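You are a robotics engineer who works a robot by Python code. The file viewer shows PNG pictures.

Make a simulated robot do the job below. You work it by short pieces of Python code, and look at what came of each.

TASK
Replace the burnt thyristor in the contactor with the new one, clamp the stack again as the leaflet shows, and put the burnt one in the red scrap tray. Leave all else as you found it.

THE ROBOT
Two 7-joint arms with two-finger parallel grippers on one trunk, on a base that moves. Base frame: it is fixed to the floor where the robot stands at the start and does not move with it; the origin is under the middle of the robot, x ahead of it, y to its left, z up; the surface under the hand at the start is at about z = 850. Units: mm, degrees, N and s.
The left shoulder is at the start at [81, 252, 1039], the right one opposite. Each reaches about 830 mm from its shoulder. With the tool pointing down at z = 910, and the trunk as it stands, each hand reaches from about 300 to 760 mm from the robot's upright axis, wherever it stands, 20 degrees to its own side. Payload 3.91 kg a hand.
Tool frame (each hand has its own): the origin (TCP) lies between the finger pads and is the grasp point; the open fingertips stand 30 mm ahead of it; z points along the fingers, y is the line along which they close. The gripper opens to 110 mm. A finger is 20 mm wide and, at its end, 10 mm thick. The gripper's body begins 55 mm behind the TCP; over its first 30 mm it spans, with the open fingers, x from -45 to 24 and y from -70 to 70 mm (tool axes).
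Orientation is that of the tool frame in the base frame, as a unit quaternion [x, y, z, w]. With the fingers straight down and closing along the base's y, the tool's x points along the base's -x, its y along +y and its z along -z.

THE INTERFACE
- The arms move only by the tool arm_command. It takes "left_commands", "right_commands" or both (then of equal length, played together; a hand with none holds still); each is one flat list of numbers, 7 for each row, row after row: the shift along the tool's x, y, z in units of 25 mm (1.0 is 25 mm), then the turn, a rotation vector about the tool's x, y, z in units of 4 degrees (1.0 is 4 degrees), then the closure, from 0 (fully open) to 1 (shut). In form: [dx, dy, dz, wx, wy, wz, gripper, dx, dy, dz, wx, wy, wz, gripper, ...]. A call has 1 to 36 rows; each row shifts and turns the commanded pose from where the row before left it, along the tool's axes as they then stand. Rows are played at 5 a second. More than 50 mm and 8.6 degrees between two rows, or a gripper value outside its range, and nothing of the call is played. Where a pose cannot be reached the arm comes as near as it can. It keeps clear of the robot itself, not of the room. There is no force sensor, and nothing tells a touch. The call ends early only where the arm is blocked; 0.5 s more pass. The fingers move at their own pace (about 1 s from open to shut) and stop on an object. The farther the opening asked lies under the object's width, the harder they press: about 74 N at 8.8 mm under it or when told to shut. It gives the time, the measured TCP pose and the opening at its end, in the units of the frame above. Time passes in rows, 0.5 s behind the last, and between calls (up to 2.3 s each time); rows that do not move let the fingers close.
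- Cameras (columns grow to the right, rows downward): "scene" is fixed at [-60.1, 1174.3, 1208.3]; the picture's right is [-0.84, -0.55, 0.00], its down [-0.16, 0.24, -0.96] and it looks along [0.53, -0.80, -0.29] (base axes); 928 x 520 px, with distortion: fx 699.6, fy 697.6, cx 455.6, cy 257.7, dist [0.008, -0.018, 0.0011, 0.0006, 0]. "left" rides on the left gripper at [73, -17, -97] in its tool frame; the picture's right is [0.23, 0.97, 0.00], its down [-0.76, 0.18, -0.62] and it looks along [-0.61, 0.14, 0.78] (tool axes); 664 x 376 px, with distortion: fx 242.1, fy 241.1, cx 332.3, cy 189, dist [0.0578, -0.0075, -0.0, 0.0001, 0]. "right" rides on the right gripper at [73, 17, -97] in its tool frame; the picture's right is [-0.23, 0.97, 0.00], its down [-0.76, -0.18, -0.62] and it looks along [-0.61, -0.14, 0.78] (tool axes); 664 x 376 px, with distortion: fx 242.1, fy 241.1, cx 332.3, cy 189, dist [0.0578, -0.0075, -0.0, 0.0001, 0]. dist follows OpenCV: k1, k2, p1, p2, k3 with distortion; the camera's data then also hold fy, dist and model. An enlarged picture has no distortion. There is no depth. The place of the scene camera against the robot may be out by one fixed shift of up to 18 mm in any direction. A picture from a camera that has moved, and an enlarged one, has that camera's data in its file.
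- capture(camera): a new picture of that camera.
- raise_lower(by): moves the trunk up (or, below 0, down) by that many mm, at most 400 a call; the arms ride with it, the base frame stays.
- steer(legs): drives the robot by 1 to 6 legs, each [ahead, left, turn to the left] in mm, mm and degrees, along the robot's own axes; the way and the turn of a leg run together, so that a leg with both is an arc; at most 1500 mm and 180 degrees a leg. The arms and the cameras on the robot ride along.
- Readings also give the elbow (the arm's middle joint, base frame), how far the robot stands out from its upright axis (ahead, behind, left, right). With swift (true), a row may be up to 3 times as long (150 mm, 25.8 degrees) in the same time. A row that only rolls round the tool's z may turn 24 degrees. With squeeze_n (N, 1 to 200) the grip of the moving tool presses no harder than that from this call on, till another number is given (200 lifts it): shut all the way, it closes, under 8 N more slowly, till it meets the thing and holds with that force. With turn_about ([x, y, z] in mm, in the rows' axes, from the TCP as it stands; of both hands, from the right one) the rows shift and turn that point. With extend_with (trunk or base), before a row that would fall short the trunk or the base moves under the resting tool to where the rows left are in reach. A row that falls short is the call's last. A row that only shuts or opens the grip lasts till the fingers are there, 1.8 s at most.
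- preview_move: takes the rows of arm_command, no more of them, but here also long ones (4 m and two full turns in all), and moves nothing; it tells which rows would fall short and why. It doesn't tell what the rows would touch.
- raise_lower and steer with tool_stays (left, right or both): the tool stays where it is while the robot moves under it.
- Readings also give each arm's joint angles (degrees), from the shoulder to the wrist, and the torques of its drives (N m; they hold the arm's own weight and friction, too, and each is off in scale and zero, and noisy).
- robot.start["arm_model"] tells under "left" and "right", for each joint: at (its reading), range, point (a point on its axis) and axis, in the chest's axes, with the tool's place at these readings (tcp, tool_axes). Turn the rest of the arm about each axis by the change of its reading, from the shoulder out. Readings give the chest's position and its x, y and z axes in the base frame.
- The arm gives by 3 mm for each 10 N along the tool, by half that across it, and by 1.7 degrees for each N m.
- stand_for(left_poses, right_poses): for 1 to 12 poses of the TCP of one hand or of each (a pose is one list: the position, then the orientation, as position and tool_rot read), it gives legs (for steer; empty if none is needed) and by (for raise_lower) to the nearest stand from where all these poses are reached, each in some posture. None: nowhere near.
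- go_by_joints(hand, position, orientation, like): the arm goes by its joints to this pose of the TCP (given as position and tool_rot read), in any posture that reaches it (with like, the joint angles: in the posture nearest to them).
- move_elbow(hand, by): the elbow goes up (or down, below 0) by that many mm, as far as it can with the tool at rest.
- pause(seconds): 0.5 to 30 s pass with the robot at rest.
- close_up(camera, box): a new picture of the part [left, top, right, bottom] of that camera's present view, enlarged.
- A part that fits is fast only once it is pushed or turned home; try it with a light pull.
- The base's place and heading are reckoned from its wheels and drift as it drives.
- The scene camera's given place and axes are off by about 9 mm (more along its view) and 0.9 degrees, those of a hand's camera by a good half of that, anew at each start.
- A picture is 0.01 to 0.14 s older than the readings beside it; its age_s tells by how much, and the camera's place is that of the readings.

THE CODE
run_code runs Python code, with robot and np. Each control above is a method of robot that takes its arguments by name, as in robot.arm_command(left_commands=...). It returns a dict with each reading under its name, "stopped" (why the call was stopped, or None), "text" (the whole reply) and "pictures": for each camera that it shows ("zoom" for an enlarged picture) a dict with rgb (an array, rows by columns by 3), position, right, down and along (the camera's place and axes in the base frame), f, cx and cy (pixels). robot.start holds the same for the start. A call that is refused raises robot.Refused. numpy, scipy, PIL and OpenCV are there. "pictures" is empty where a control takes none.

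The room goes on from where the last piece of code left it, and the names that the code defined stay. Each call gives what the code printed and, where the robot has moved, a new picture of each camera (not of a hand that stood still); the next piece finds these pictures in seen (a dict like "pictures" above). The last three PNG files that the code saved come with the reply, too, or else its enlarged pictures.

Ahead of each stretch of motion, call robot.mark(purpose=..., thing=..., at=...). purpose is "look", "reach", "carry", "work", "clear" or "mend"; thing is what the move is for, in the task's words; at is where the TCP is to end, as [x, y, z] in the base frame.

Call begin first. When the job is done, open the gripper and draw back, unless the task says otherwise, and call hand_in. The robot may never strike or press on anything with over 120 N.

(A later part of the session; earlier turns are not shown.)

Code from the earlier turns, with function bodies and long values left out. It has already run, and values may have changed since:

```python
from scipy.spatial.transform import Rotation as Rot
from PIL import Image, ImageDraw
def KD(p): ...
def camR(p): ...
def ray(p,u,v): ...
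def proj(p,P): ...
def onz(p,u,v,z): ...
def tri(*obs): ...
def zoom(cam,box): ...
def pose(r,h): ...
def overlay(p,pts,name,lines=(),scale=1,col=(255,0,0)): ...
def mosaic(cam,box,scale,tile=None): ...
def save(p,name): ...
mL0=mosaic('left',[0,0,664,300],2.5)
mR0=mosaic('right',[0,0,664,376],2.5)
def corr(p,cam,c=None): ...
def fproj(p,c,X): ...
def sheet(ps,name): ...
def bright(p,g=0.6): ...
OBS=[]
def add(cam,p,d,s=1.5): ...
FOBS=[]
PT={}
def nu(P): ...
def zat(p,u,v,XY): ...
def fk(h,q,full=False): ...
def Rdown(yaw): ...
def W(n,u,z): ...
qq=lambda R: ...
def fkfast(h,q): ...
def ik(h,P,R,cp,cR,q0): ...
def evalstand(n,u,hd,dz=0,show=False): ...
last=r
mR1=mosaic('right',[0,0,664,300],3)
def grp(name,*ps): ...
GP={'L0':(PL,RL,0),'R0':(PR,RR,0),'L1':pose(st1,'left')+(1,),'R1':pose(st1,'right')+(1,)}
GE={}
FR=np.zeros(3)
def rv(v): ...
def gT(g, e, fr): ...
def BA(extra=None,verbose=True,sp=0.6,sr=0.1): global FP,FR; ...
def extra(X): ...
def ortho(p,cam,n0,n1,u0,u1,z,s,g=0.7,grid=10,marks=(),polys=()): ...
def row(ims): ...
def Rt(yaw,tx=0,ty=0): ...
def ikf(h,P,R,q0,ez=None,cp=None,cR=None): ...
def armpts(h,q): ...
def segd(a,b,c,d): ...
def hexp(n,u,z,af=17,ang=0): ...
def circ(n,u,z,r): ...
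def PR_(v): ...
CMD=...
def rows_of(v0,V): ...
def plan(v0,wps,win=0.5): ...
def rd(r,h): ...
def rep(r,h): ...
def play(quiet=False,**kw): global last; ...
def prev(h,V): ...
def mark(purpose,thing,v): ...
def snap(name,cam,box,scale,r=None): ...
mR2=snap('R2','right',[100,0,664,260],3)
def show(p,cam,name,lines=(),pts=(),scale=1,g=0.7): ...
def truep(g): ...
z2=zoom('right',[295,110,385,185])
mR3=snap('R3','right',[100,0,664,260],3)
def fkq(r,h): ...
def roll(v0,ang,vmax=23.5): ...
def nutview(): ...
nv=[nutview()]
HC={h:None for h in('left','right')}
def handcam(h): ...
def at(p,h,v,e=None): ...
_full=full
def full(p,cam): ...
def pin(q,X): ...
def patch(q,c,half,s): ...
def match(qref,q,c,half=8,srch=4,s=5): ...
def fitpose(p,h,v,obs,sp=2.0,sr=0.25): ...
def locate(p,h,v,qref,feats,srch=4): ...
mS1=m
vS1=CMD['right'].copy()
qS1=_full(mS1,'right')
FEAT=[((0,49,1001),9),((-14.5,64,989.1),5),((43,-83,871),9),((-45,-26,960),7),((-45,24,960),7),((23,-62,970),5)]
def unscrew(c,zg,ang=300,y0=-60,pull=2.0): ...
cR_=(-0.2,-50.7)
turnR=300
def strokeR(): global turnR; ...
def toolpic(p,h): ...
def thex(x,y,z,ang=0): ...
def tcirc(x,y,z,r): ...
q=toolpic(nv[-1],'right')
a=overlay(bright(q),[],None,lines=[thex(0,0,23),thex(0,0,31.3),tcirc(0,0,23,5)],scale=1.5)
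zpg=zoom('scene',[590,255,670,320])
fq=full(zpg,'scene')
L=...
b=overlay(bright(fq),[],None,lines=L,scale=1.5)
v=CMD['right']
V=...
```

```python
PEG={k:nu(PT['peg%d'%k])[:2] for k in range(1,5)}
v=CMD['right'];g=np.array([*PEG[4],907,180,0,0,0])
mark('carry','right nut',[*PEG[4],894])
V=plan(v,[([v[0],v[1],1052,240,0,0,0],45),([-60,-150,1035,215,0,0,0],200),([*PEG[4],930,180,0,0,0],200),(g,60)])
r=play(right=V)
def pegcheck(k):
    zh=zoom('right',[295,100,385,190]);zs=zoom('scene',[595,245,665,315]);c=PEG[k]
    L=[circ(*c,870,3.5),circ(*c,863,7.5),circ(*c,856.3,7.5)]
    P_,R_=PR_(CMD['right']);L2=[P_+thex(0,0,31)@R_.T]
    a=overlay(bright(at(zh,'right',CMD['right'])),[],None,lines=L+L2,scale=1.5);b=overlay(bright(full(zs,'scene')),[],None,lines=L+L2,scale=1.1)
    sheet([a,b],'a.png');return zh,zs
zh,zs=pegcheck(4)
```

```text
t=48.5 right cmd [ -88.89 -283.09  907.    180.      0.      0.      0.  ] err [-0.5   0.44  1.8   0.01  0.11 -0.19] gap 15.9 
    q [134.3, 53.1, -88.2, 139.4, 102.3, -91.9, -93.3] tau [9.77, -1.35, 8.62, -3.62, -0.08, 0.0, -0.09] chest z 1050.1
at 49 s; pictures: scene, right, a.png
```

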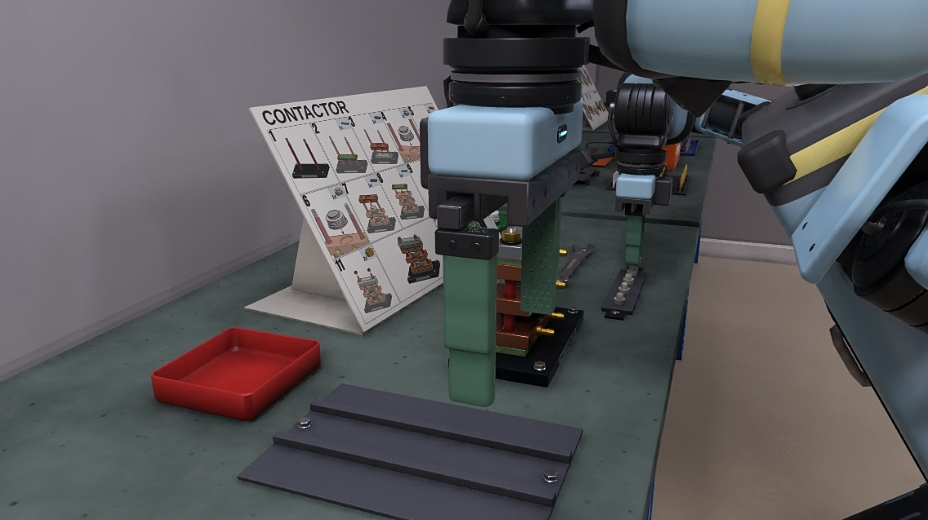

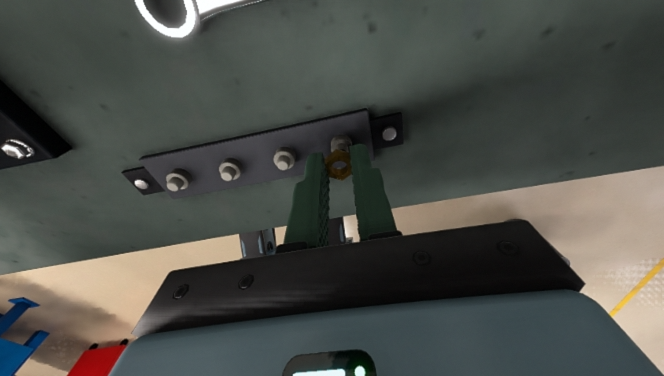

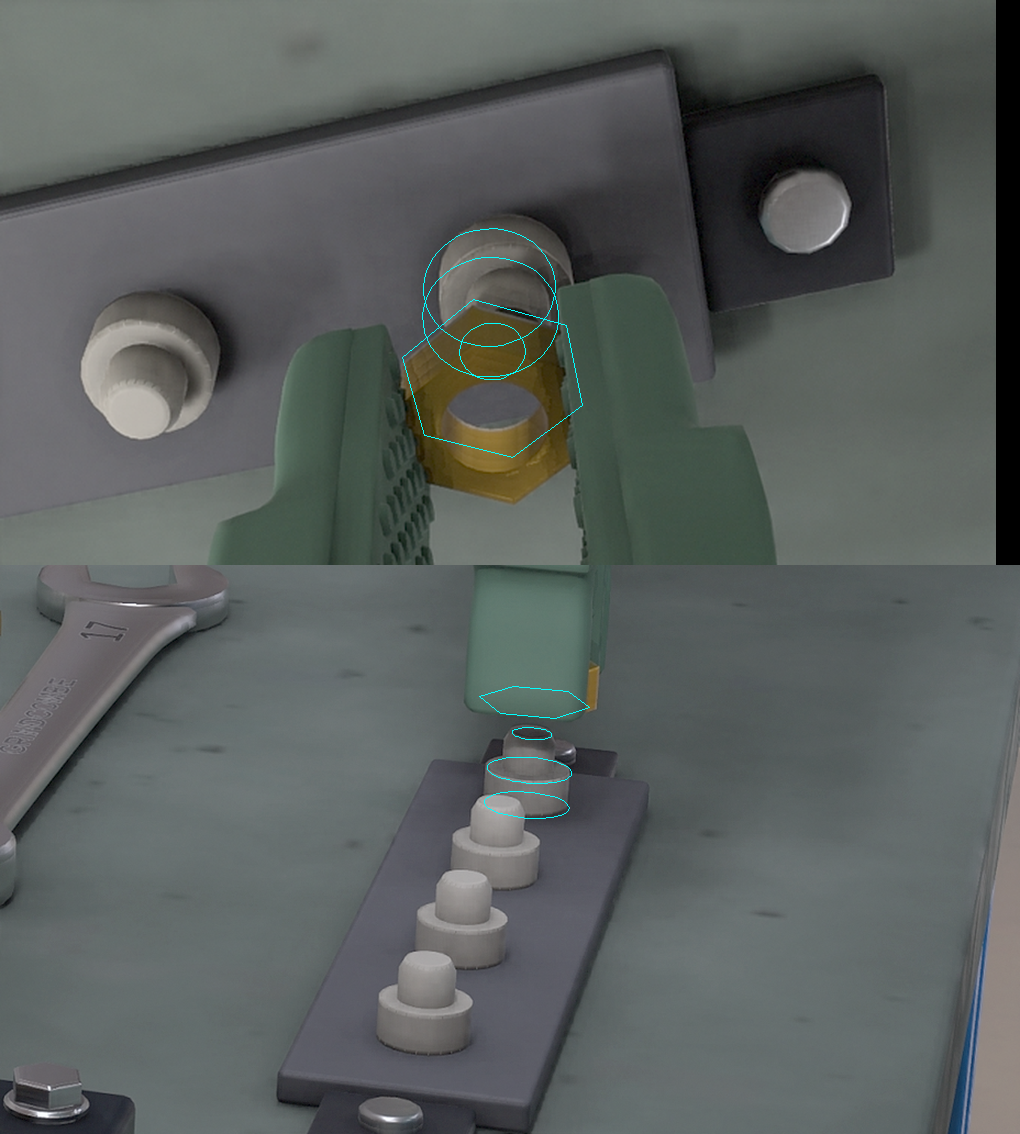

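```python
mR5=snap('R5','right',[0,0,440,215],4);save(bright(mR5),'a.png');v5=CMD['right'].copy()
print({n:pin(at(mR5,'right',v5),PT[n]).round(0) for n in ('peg1','peg2','peg3','peg4','pbolt1','bNR','baseNR')})
save(bright(zs),'b.png')
```

```text
{'peg1': array([631., 737.]), 'peg2': array([836., 698.]), 'peg3': array([1056.,  655.]), 'peg4': array([1293.,  607.]), 'pbolt1': array([516., 726.]), 'bNR': array([ 61., 604.]), 'baseNR': array([205., 627.])}
at 49 s; pictures: a.png, b.png
```

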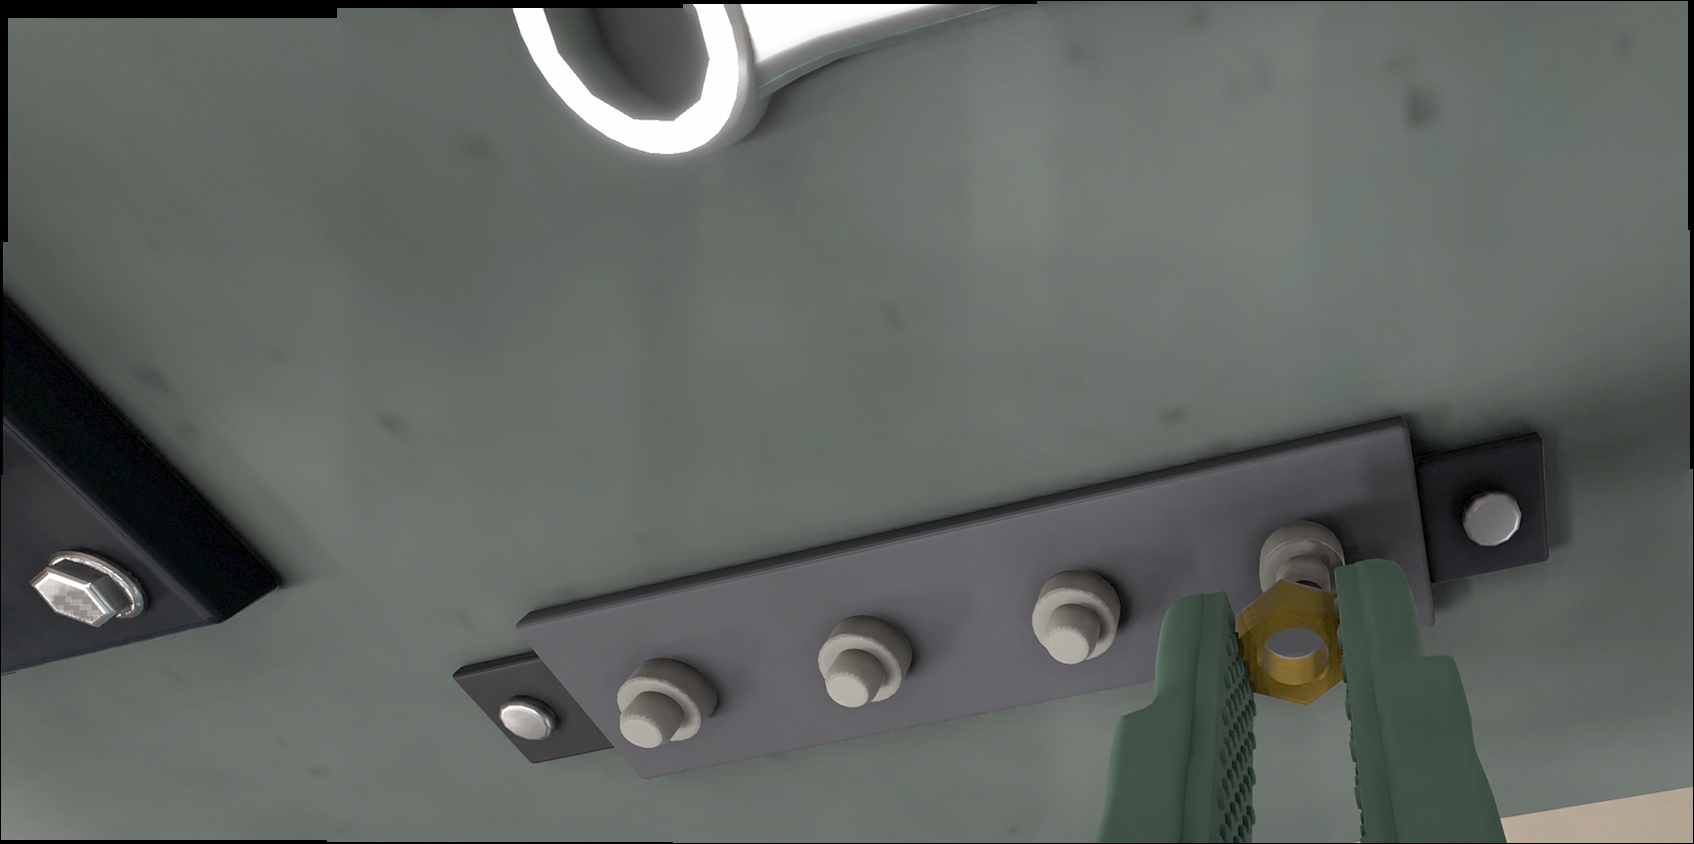

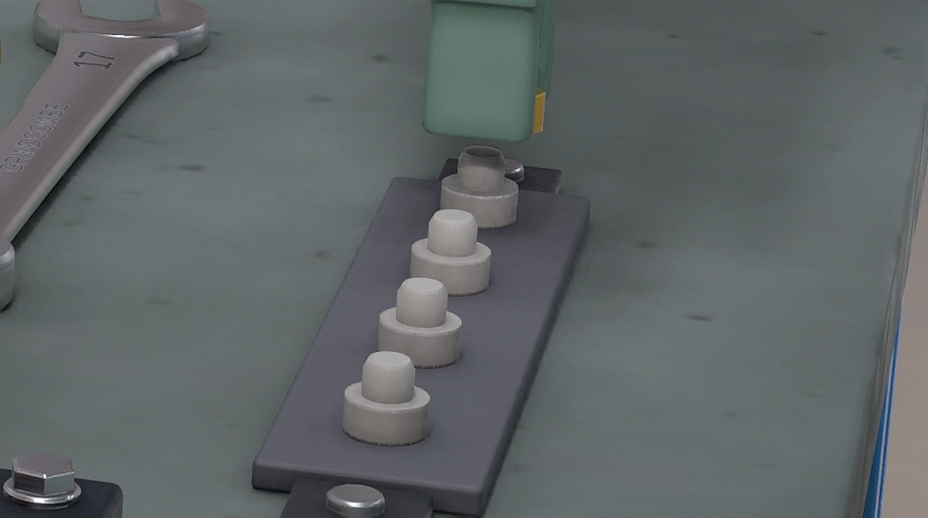

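```python
OBS[:]=[o for o in OBS if not(o[0]=='scene' and o[2].startswith('peg'))]
add('scene',zs,dict(peg1=(388,358),peg2=(422,284),peg3=(453,215),peg4=(483,151),pbolt1=(355,494)),1.5)
add('right',mR5,dict(peg1=(641,733),peg2=(847,691),peg3=(1069,646),pbolt1=(523,720),bNR=(66,599),baseNR=(217,622)),1.2)
BA(extra,sp=0.8)
for h in HC:HC[h]=handcam(h)
for n in ('rodL','rodR','peg1','peg2','peg3','peg4'):print(n,nu(PT[n]))
for g in ('R2','R3','R4','R5'):print(g,truep(g),nu(GP[g][0]))
A,b=gT('R5',GE['R5'],FR);P_,R_=GP['R5'][:2];P_=A@P_+b;R_=A@R_
print('nut centre',nu(P_+R_@np.array([-0.3,0,31])),'vertex in scene',pin(full(zs,'scene'),P_+R_@np.array([-9.9,0,31])))
```

```text
scene None faBL [-2.82 -0.27]
   right R1 rodR [0.98 3.46]
   right R0 finger 1 1 [ 6.3  -0.06]
   right R2 finger 1 1 [-5.43  0.59]
cost 71.11270323059347 n 409 finger [-0.14  0.95 -0.05] frame [-0.61  2.26 -0.22]
{'left': array([ 1.28, -1.25,  5.45,  0.16, -0.45,  0.1 ]), 'right': array([ -4.69,  -3.5 , -11.47,   0.07,  -0.45,   0.18]), 'scene': array([-14.03,  11.37,   8.23,   0.57,   0.06,  -0.42])}
{'L0': array([-0.05,  0.34, -0.21,  0.04,  0.02,  0.03]), 'R0': array([ 0.04, -0.31, -0.45, -0.01,  0.  , -0.03]), 'L1': array([-0.14,  0.05, -0.2 , -0.06, -0.05, -0.01]), 'R1': array([ 0.06, -1.42, -0.41, -0.08, -0.03,  0.11]), 'R2': array([0.14, 0.  , 0.99, 0.04, 0.  , 0.01]), 'R3': array([ 1.17, -0.28,  0.48, -0.05, -0.01, -0.04]), 'R4': array([-1.05, -0.01,  0.96, -0.02,  0.01, -0.07]), 'R5': array([-0.2 ,  2.  , -0.95, -0.05,  0.01,  0.05])}
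rodL [   0.4    48.45 1003.21]
rodR [   0.55  -51.84 1003.11]
peg1 [ -88.63 -158.66  869.63]
peg2 [ -88.71 -200.27  869.62]
peg3 [ -88.71 -242.31  869.6 ]
peg4 [ -88.73 -284.29  869.64]
R2 [   0.28  -50.38 1043.39] [   0.14  -50.35 1042.4 ]
R3 [   0.43  -51.21 1023.88] [  -0.65  -50.69 1023.4 ]
R4 [  -0.27  -51.09 1025.16] [   0.76  -51.3  1024.2 ]
R5 [ -89.15 -280.65  907.85] [ -89.38 -282.65  908.8 ]
nut centre [ -89.52 -280.67  876.85] vertex in scene [536.51 127.93]
at 49 s; pictures: none, as the robot has not moved
```

```python
PEG={k:nu(PT['peg%d'%k])[:2] for k in range(1,5)}
zh['grp']='R5';q=_full(zh,'right');L=[]
for k in (3,4):c=PEG[k];L+=[circ(*c,869.6,3.5),circ(*c,863,7.5),circ(*c,856.3,7.5)]
L+=[P_+thex(-0.3,0,31)@R_.T]
overlay(bright(q),[],'a.png',lines=L,scale=2)
print(HC['right'],pin(_full(mR5,'right'),PT['peg3']),q['position'],at(zh,'right',v5)['position'],np.array(zh['position'])-GP['R5'][0],GP['R5'][1].T@(np.array(zh['position'])-GP['R5'][0]))
```

```text
(array([  83.6 ,   13.48, -103.67]), array([[-0.22,  0.98, -0.  ],
       [-0.76, -0.17, -0.63],
       [-0.61, -0.13,  0.78]])) [1068.4   646.02] [ 360.11  220.47 1011.09] [ 360.84  219.54 1010.67] [74.6 -1.5 96.5] [ 72.45  17.03 -96.65]
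at 49 s; pictures: a.png
```

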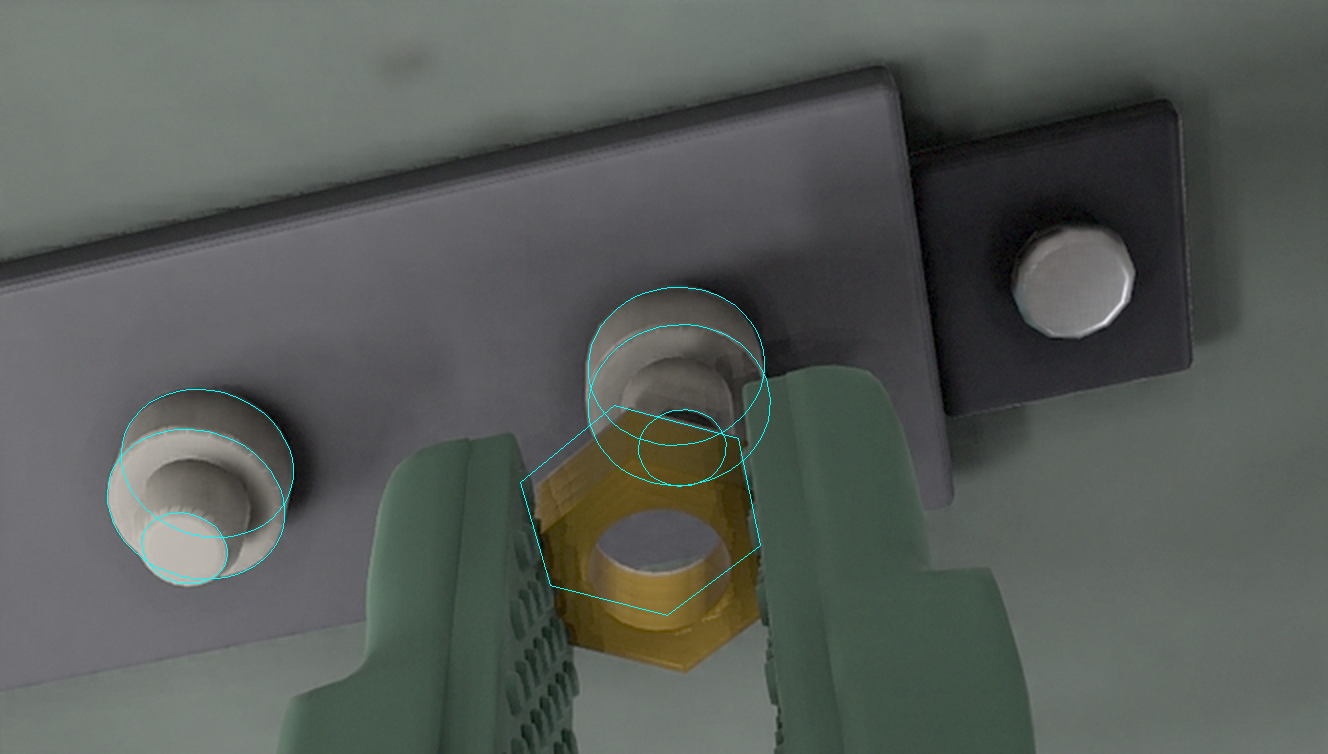

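```python
for g,p in [('R0',mR0),('R1',mR1),('R2',mR2),('R3',mR3),('R4',mS1),('R5',mR5),('R5',zh)]:
    Pg,Rg=GP[g][:2];M=camR(p)@Rg
    print(g,Rg.T@(np.array(p['position'])-Pg),np.degrees(Rot.from_matrix(M@(camR(mR0)@GP['R0'][1]).T).as_rotvec()))
print(R_.T@(q['position']-P_), np.degrees(Rot.from_matrix(camR(q)@R_@HC['right'][1].T).as_rotvec()))
print(pin(toolpic(zh,'right'),np.array([9.5,0,31.])),pin(q,P_+R_@np.array([9.5,0,31.])),proj(q,P_+R_@np.array([9.5,0,31.])))
```

```text
R0 [ 72.9  15.8 -96.9] [0. 0. 0.]
R1 [ 72.38  15.77 -99.22] [-0.09 -0.1  -0.03]
R2 [ 72.52  16.6  -97.41] [-0.19  0.04  0.1 ]
R3 [ 73.43  15.5  -97.23] [-0.06  0.   -0.04]
R4 [ 72.67  17.29 -97.3 ] [-0.3   0.09 -0.05]
R5 [ 72.45  17.03 -96.65] [-0.06 -0.03 -0.09]
R5 [ 72.45  17.03 -96.65] [-0.06 -0.03 -0.09]
[  83.15   14.71 -103.42] [-0.06 -0.03 -0.09]
[316.68 201.51] [307.15 202.42] [[307.15 202.42]]
at 49 s; pictures: none, as the robot has not moved
```

```python
NOM={'right':(np.array([73,17,-97.]),camR(mR0)@GP['R0'][1]),'left':(np.array([73,-17,-97.]),camR(mL0)@GP['L0'][1])}
def tie(p,h):
    P_,R_=GP[p['grp']][:2];t,Rc=NOM[h];p['position']=P_+R_@t;p['right'],p['down'],p['along']=Rc@R_.T
for g,v in dict(R2=[0,-50,1042,-60,0,0],R3=[0.1,-50.4,1023.2,0,0,0],R4=[0.1,-50.4,1024.2,240,0,0],R5=v5).items():
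    Pc,Rc=PR_(v);Pr,Rr=GP[g][:2];GP[g]=((Pc+Pr)/2,Rc,1,(0.7,0.2))
for o in OBS:
    if o[0]!='scene':tie(o[1],o[0])
for i,f in enumerate(FOBS):
    if f[0]!='scene':tie(f[1],f[0])
    FOBS[i]=f[:2]+GP[f[9]][:2]+f[4:]
FOBS[:]=[f for f in FOBS if not(f[9]=='R2')]
z2['grp']='R2';tie(z2,'right');tie(zh,'right')
for sx,sy,u,v in [(1,-1,267/1.5,332/1.5),(1,1,671/1.5,249/1.5)]:FOBS.append(('right',z2,*GP['R2'][:2],32.3,(sx,sy),u,v,2,'R2'))
for sx,sy,u,v in [(1,-1,515/2,432/2),(1,1,744/2,381/2)]:FOBS.append(('right',zh,*GP['R5'][:2],15.9,(sx,sy),u,v,1.5,'R5'))
def handcam(h):
    t,Rc=NOM[h];q=corr(dict(position=t,right=Rc[0],down=Rc[1],along=Rc[2]),h);return q['position'],camR(q)
def snap(name,cam,box,scale,v=None):
    p=mosaic(cam,box,scale)
    if cam!='scene':
        p['grp']=name
        if name not in GP:Pc,Rc=PR_(CMD[cam]);GP[name]=((Pc+pose(last,cam)[0])/2,Rc,1,(0.7,0.2))
        tie(p,cam)
    return p
def refit():
    BA(extra,sp=0.7)
    for h in HC:HC[h]=handcam(h)
    for k in range(1,5):PEG[k]=nu(PT['peg%d'%k])[:2]
    for n in ('rodL','rodR','peg1','peg2','peg3','peg4','barNR'):print(n,nu(PT[n]))
    for g in GP:print(g,truep(g),end='; ')
refit()
A,b=gT('R5',GE['R5'],FR);P_,R_=GP['R5'][:2];P_=A@P_+b;R_=A@R_
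q=_full(zh,'right');L=[]
for k in (3,4):c=PEG[k];L+=[circ(*c,869.6,3.5),circ(*c,863,7.5),circ(*c,856.3,7.5)]
L+=[P_+thex(-0.3,0,31)@R_.T]
overlay(bright(q),[],'a.png',lines=L,scale=2)
print('\nnut centre',nu(P_+R_@np.array([-0.3,0,31])),'vertex in scene',pin(full(zs,'scene'),P_+R_@np.array([-9.9,0,31])))
```

```text
right R1 rodR [0.76 3.35]
cost 62.6089793569204 n 411 finger [-0.11  0.92 -0.04] frame [-0.94  2.81 -0.26]
{'left': array([ 1.55, -1.15,  5.4 ,  0.2 , -0.49,  0.08]), 'right': array([ -5.48,  -2.93, -11.31,  -0.08,  -0.43,   0.16]), 'scene': array([-14.16,  11.69,   8.7 ,   0.57,   0.04,  -0.43])}
{'L0': array([-0.13,  0.26, -0.53,  0.01,  0.04,  0.02]), 'R0': array([ 0.13, -0.24, -0.83, -0.01, -0.  , -0.03]), 'L1': array([-0.04,  0.08, -0.51, -0.01, -0.06, -0.  ]), 'R1': array([ 0.35, -0.9 ,  0.9 ,  0.  , -0.06,  0.14]), 'R2': array([ 0.24,  0.24,  0.7 , -0.05,  0.04, -0.05]), 'R3': array([ 0.13, -0.71,  0.14, -0.29,  0.11, -0.16]), 'R4': array([-0.21, -0.05,  0.4 ,  0.12, -0.08,  0.03]), 'R5': array([-0.56,  1.74, -0.16, -0.24,  0.05,  0.04])}
rodL [   0.22   48.8  1002.9 ]
rodR [   0.15  -51.27 1002.83]
peg1 [ -88.89 -157.89  869.44]
peg2 [ -88.93 -199.48  869.43]
peg3 [ -88.9  -241.55  869.39]
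peg4 [ -89.03 -283.31  869.47]
barNR [-14.24 -66.89 988.54]
L0 [  24.26  -37.87 1060.97]; R0 [  24.44 -464.02 1060.97]; L1 [ -99.98  389.38 1061.69]; R1 [  -8.22  -27.87 1060.8 ]; R2 [   0.36  -49.99 1042.9 ]; R3 [  -0.3   -51.26 1023.44]; R4 [   0.21  -50.86 1024.6 ]; R5 [ -89.31 -281.04  907.74]; 
nut centre [ -89.66 -281.16  876.75] vertex in scene [536.65 125.53]
at 49 s; pictures: a.png
```

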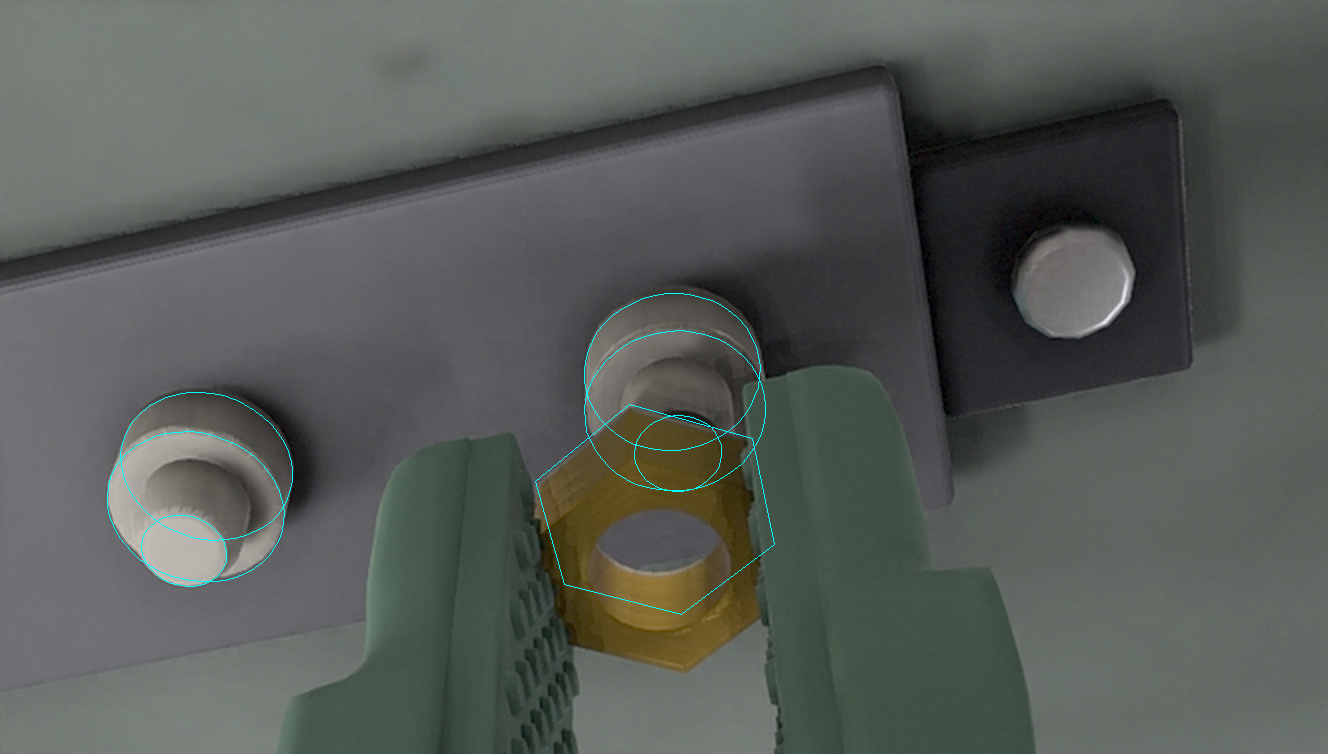

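```python
g=CMD['right']+np.array([1.4,-2.4,0,0,0,0,0]);g1=g.copy();g1[2]=904;g2=g.copy();g2[2]=894.2
r=play(right=plan(CMD['right'],[(g1,15),(g2,18)],0.3))
zh,zs=pegcheck(4)
```

```text
t=49.9 right cmd [ -87.49 -285.49  894.2   180.      0.      0.      0.  ] err [-0.96  0.08  1.    0.01  0.11 -0.19] gap 15.9 
    q [134.8, 53.8, -90.7, 139.6, 100.7, -90.4, -94.2] tau [9.44, -1.53, 8.59, -3.21, -0.07, -0.07, -0.07] chest z 1047.3
at 50 s; pictures: scene, right, a.png
```

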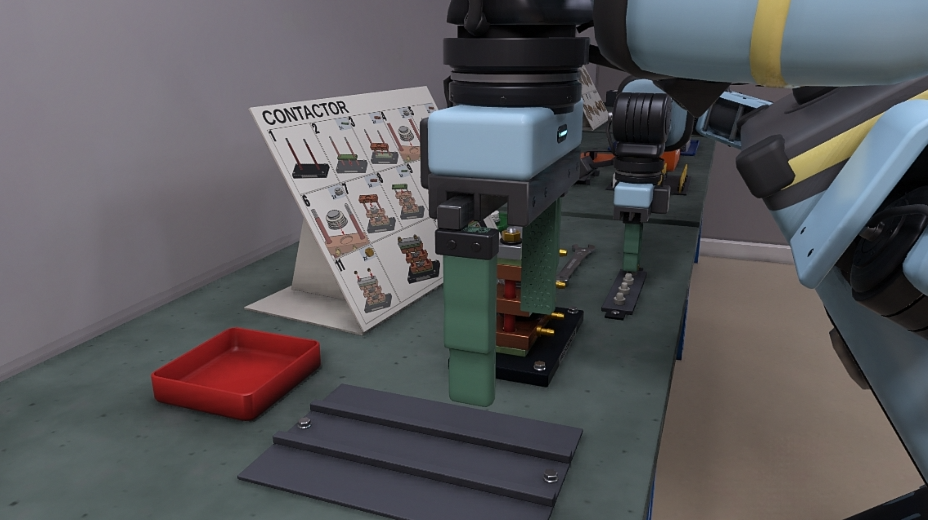

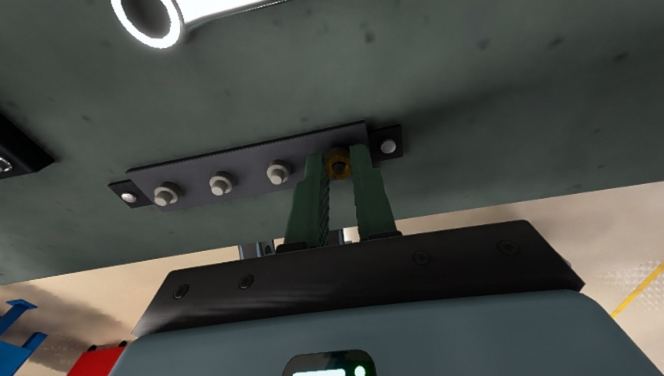

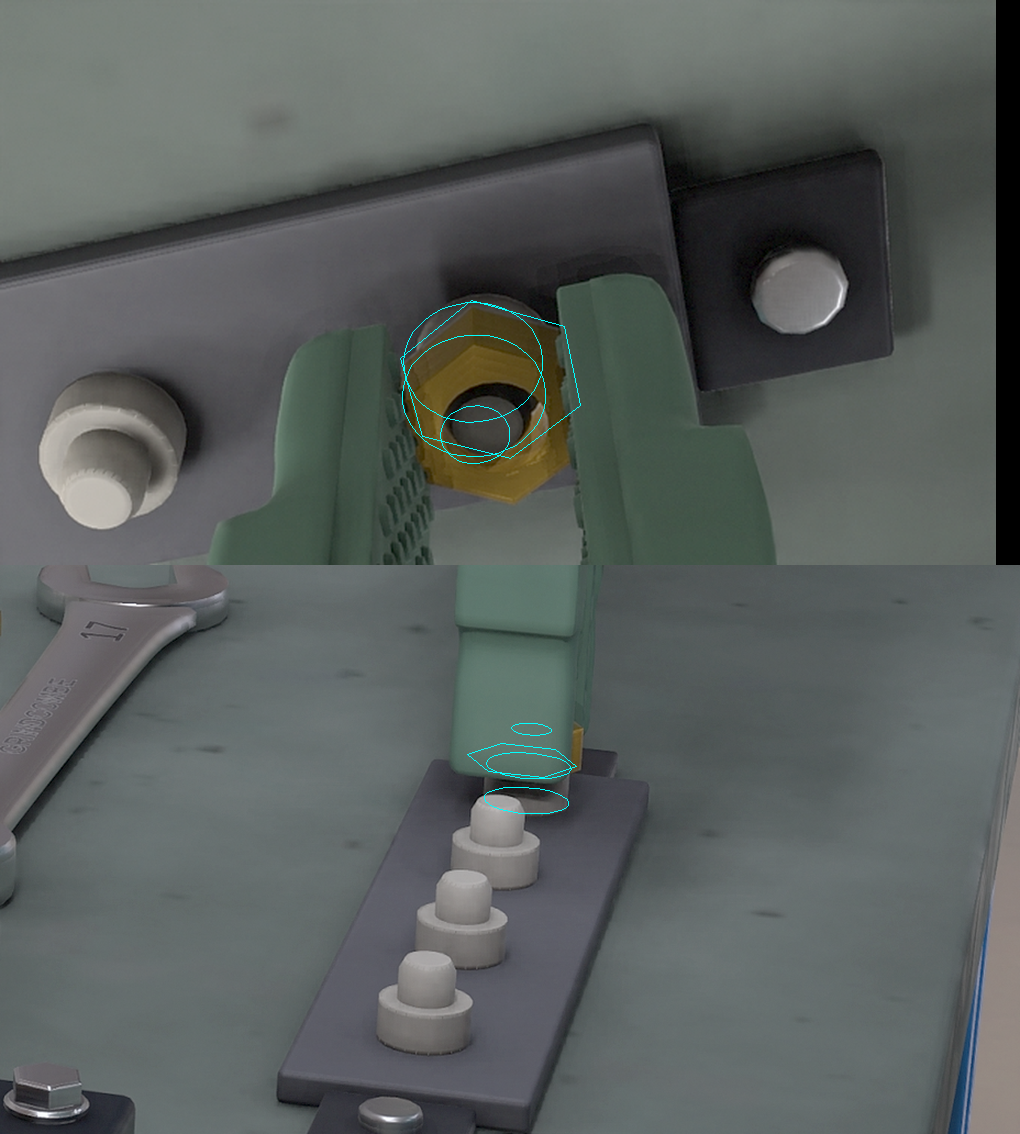

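```python
PEGCMD={4:CMD['right'].copy()}
v=CMD['right'].copy();v[6]=27;v1=v.copy();v1[2]=925
mark('clear','right nut',v1)
play(right=[v],quiet=True)
mark('reach','left nut',[0.1,49,1023])
V=plan(v,[(v1,90),([-60,-170,1052,80,0,0,30],200,100),([0.1,49,1052,-60,0,0,30],200,100),([0.1,49,1040,-60,0,0,30],50)]);print(len(V))
r=play(right=V,swift=True)
def nutcheck(c,ztop,name='a.png'):
    zh=zoom('right',[295,110,385,190]);zs=zoom('scene',[480,195,570,260])
    L=[hexp(*c,ztop),circ(*c,991.6,11.7),circ(*c,1003.6,3.8)];P_,R_=PR_(CMD['right'])
    a=overlay(bright(at(zh,'right',CMD['right'])),[],None,lines=L,scale=1.5);b=overlay(bright(full(zs,'scene')),[],None,lines=L,scale=1.0)
    sheet([a,b],name);return zh,zs
zh,zs=nutcheck((0.2,48.8),999.8)
save(bright(zoom('scene',[595,245,665,315])),'b.png')
```

```text
18
t=54.6 right cmd [   0.1   49.  1040.   -60.     0.     0.    30. ] err [ 0.18 -0.22  0.6  -0.14 -0.19 -0.  ] gap 29.6 
    q [154.4, -10.7, -93.4, 69.6, 121.3, -92.3, 139.9] tau [13.8, 5.44, 8.46, -5.86, 0.03, -0.09, -0.11] chest z 1050.6
at 55 s; pictures: scene, right, a.png, b.png
```

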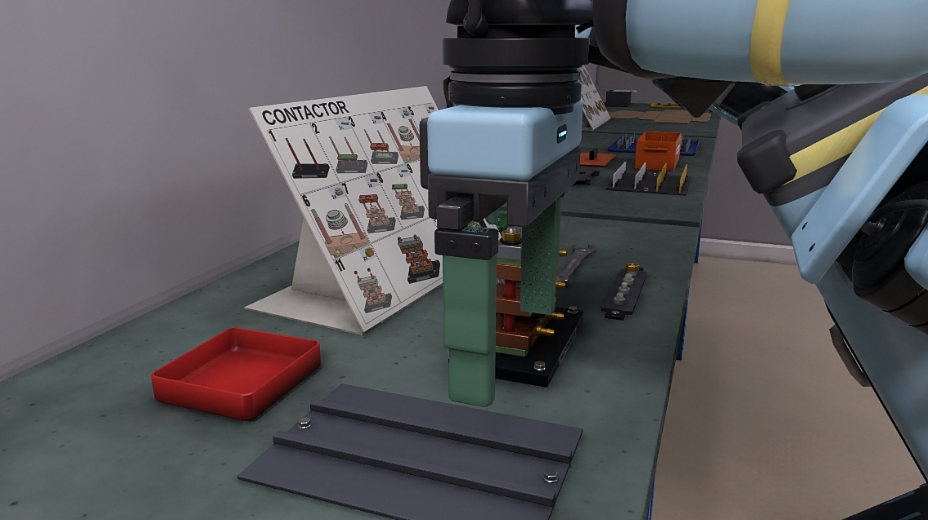

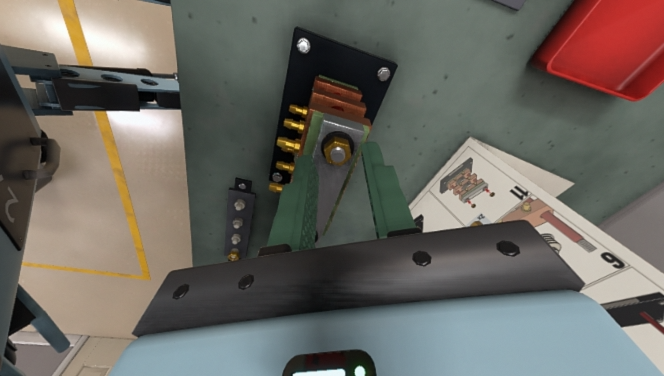

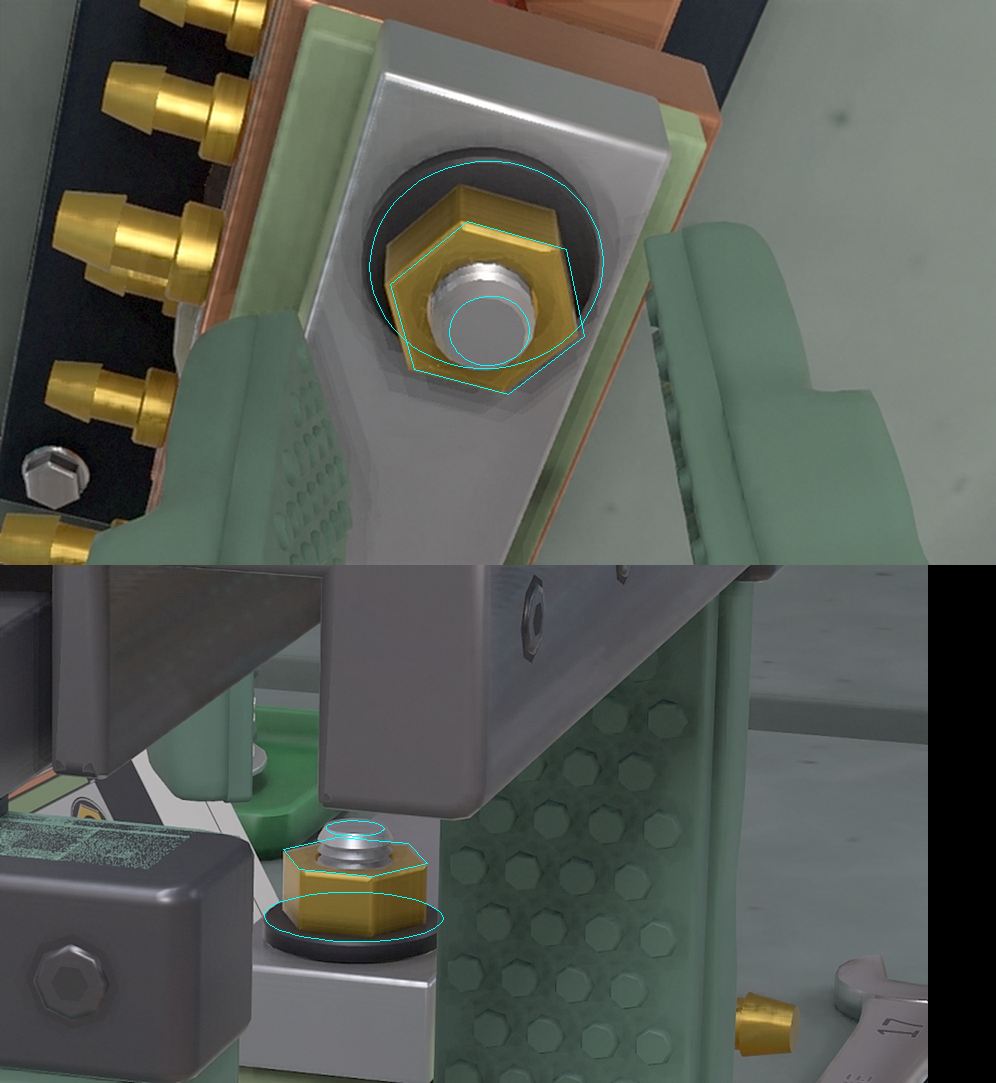

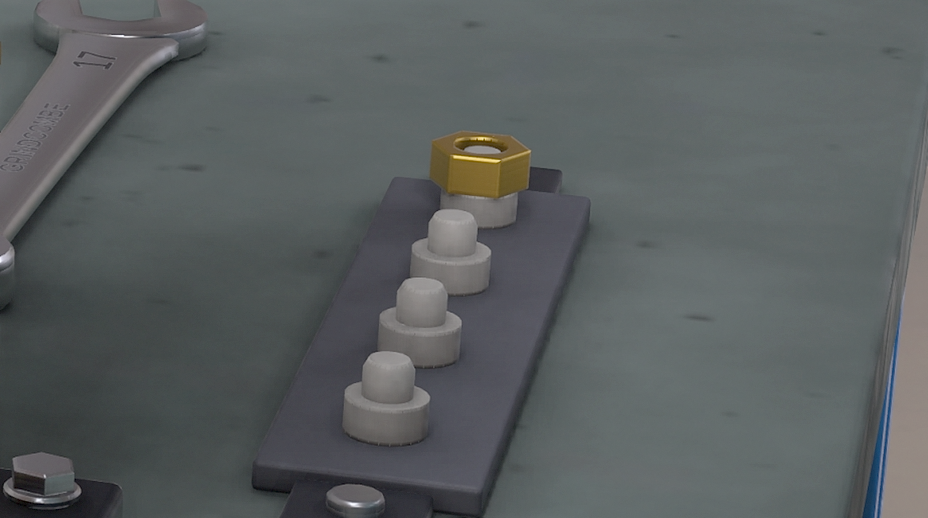

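```python
cL_=(-0.3,48.8)
k=np.array([*cL_,1022.6,-60,0,0,30]);kc=k.copy();kc[6]=0
r=play(right=np.vstack([plan(CMD['right'],[(k,40)],0.4),kc]),quiet=True)
mark('work','left nut',k)
r=play(right=plan(kc,[(kc+np.array([0,0,0,30,0,0,0]),50,35)],0.4))
nv=[nutview()]
r=play(right=np.vstack([CMD['right']+np.array([0,0,1.2,4,0,0,0]),roll(CMD['right']+np.array([0,0,1.2,4,0,0,0]),266)]));turnL=300
nv.append(nutview())
mL_1=mosaic('right',[130,0,560,230],3);vL1=CMD['right'].copy()
row([Image.fromarray(bright(p)['rgb'][:,130:530]) for p in nv[-4:]]).save('a.png');save(bright(mL_1),'b.png')
print({n:pin(at(mL_1,'right',vL1),PT[n]).round(0) for n in ('rodL','rodR','barNL','barFL','barNR','bFL','bNL','cuNL','grNL','peg1')})
```

```text
t=57.9 right cmd [  -0.3   48.8 1022.6  -30.     0.     0.     0. ] err [ 0.29  0.55  2.5   0.07 -0.15 -0.08] gap 15.8 
    q [150.9, -10.0, -91.0, 71.6, 117.2, -92.8, 112.2] tau [12.22, 3.16, 8.08, -4.68, -0.08, -0.16, -0.13] chest z 1048.3
t=61.0 right cmd [  -0.3   48.8 1023.8  240.     0.     0.     0. ] err [ 0.07 -0.94  0.9   0.09 -0.21  0.09] gap 15.8 
    q [150.3, -10.0, -90.0, 71.6, 116.3, -93.6, -157.8] tau [12.74, 2.67, 8.49, -4.09, 0.63, -0.23, -0.11] chest z 1048.2
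{'rodL': array([621., 495.]), 'rodR': array([867., 721.]), 'barNL': array([524., 456.]), 'barFL': array([622., 370.]), 'barNR': array([837., 728.]), 'bFL': array([644., 104.]), 'bNL': array([459., 299.]), 'cuNL': array([515., 443.]), 'grNL': array([518., 448.]), 'peg1': array([746., 686.])}
at 61 s; pictures: scene, right, a.png, b.png
```

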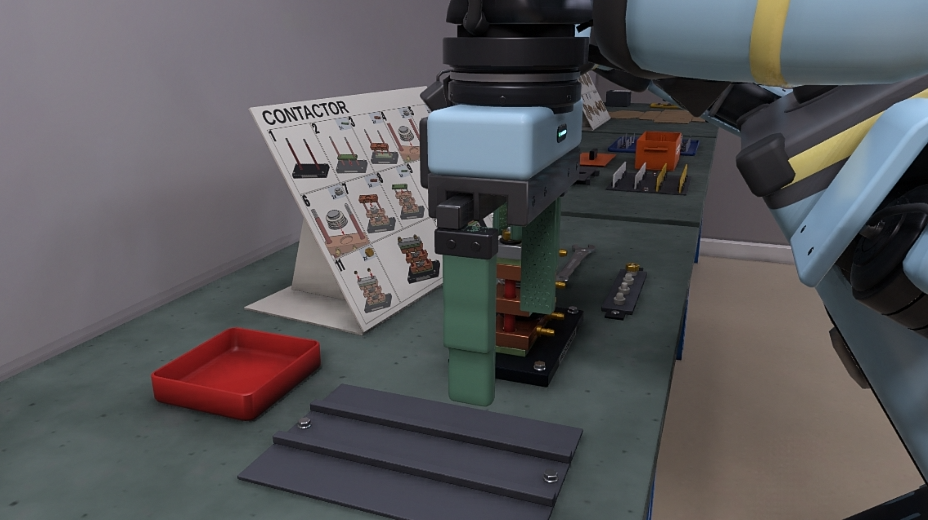

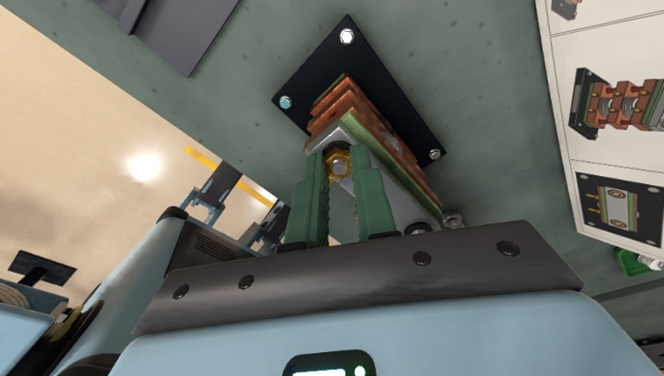

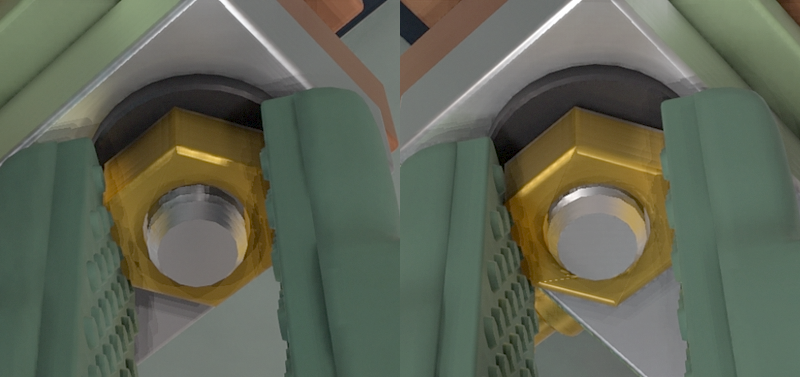

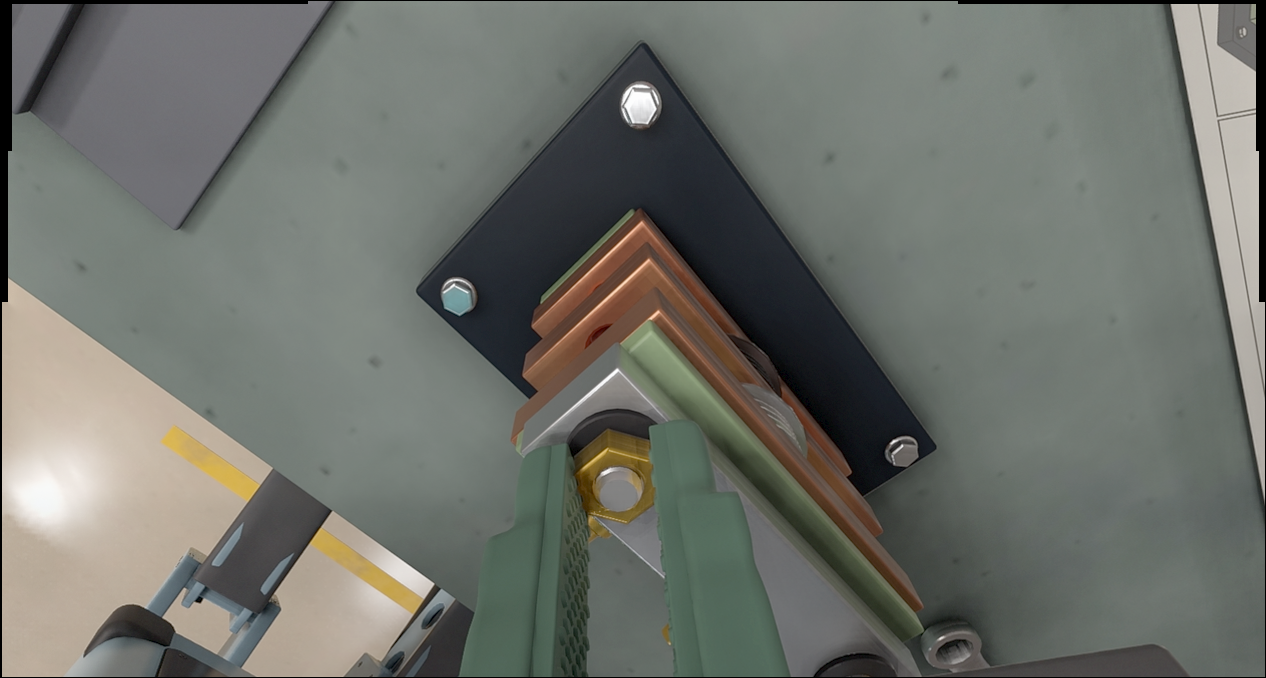

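```python
qL1=at(mL_1,'right',vL1)
FEATL=[((43,80,871),9),((-43,80,871),9),((43,-83,871),9),((14.5,63.5,988.6),5),((24.5,60,967.5),5),((24.5,60,890),6)]
def strokeL():
    global turnL
    zg=1022.6+turnL/240;play(right=unscrew(cL_,zg,pull=3.2));turnL+=300
    m=mosaic('right',[130,0,560,230],3);e,mx,n=locate(m,'right',CMD['right'],qL1,FEATL,srch=5)
    ex=CMD['right'][2]+e[2]-(1022.6+turnL/240)
    print('   turned',turnL,'err',e,round(mx,1),n,'excess',round(ex,2));nv.append(nutview());return ex,n
for i in range(4):
    ex,n=strokeL()
    if ex>1.5 or n<4:break
row([Image.fromarray(bright(p)['rgb'][:,130:530]) for p in nv[-4:]]).save('a.png')
```

```text
t=68.8 right cmd [  -0.3    48.8  1027.05  240.      0.      0.      0.  ] err [ 1.17 -0.15 -2.35  0.05 -0.1   0.09] gap 15.8 
    q [150.0, -10.0, -89.9, 71.7, 116.0, -93.7, -157.6] tau [15.41, 4.29, 11.15, -5.67, 0.31, -0.3, -0.1] chest z 1048.1
   turned 600 err [ 0.07  0.05 -2.49 -0.03  0.01 -0.11] 0.2 6 excess -0.54
t=76.7 right cmd [  -0.3   48.8 1028.3  240.     0.     0.     0. ] err [ 2.41  0.4  -1.3   0.06  0.15 -0.07] gap 15.8 
    q [151.3, -10.1, -91.2, 71.2, 117.8, -93.0, -158.2] tau [15.29, 5.71, 10.67, -6.54, -0.43, 0.11, -0.09] chest z 1048.7
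   turned 900 err [ 0.12  0.07 -2.65 -0.08  0.19 -0.23] 0.3 6 excess -0.7
t=84.6 right cmd [  -0.3    48.8  1029.55  240.      0.      0.      0.  ] err [-1.08 -0.59 -1.95 -0.15  0.06 -0.07] gap 15.8 
    q [151.1, -10.2, -90.8, 71.0, 117.5, -93.5, -158.1] tau [14.48, 4.29, 10.12, -5.78, -0.32, -0.05, -0.1] chest z 1049.1
   turned 1200 err [-0.06 -0.17 -2.59 -0.2   0.19 -0.35] 0.3 6 excess -0.64
t=92.4 right cmd [  -0.3   48.8 1030.8  240.     0.     0.     0. ] err [ 1.16 -0.66  0.3  -0.05  0.1  -0.07] gap 15.8 
    q [150.7, -10.2, -89.8, 70.8, 116.7, -94.3, -157.9] tau [13.02, 3.74, 9.0, -5.4, -0.05, -0.04, -0.02] chest z 1048.7
   turned 1500 err [ 0.01 -0.34 -1.15 -0.15  0.12 -0.22] 0.2 6 excess 0.8
at 92 s; pictures: scene, right, a.png
```

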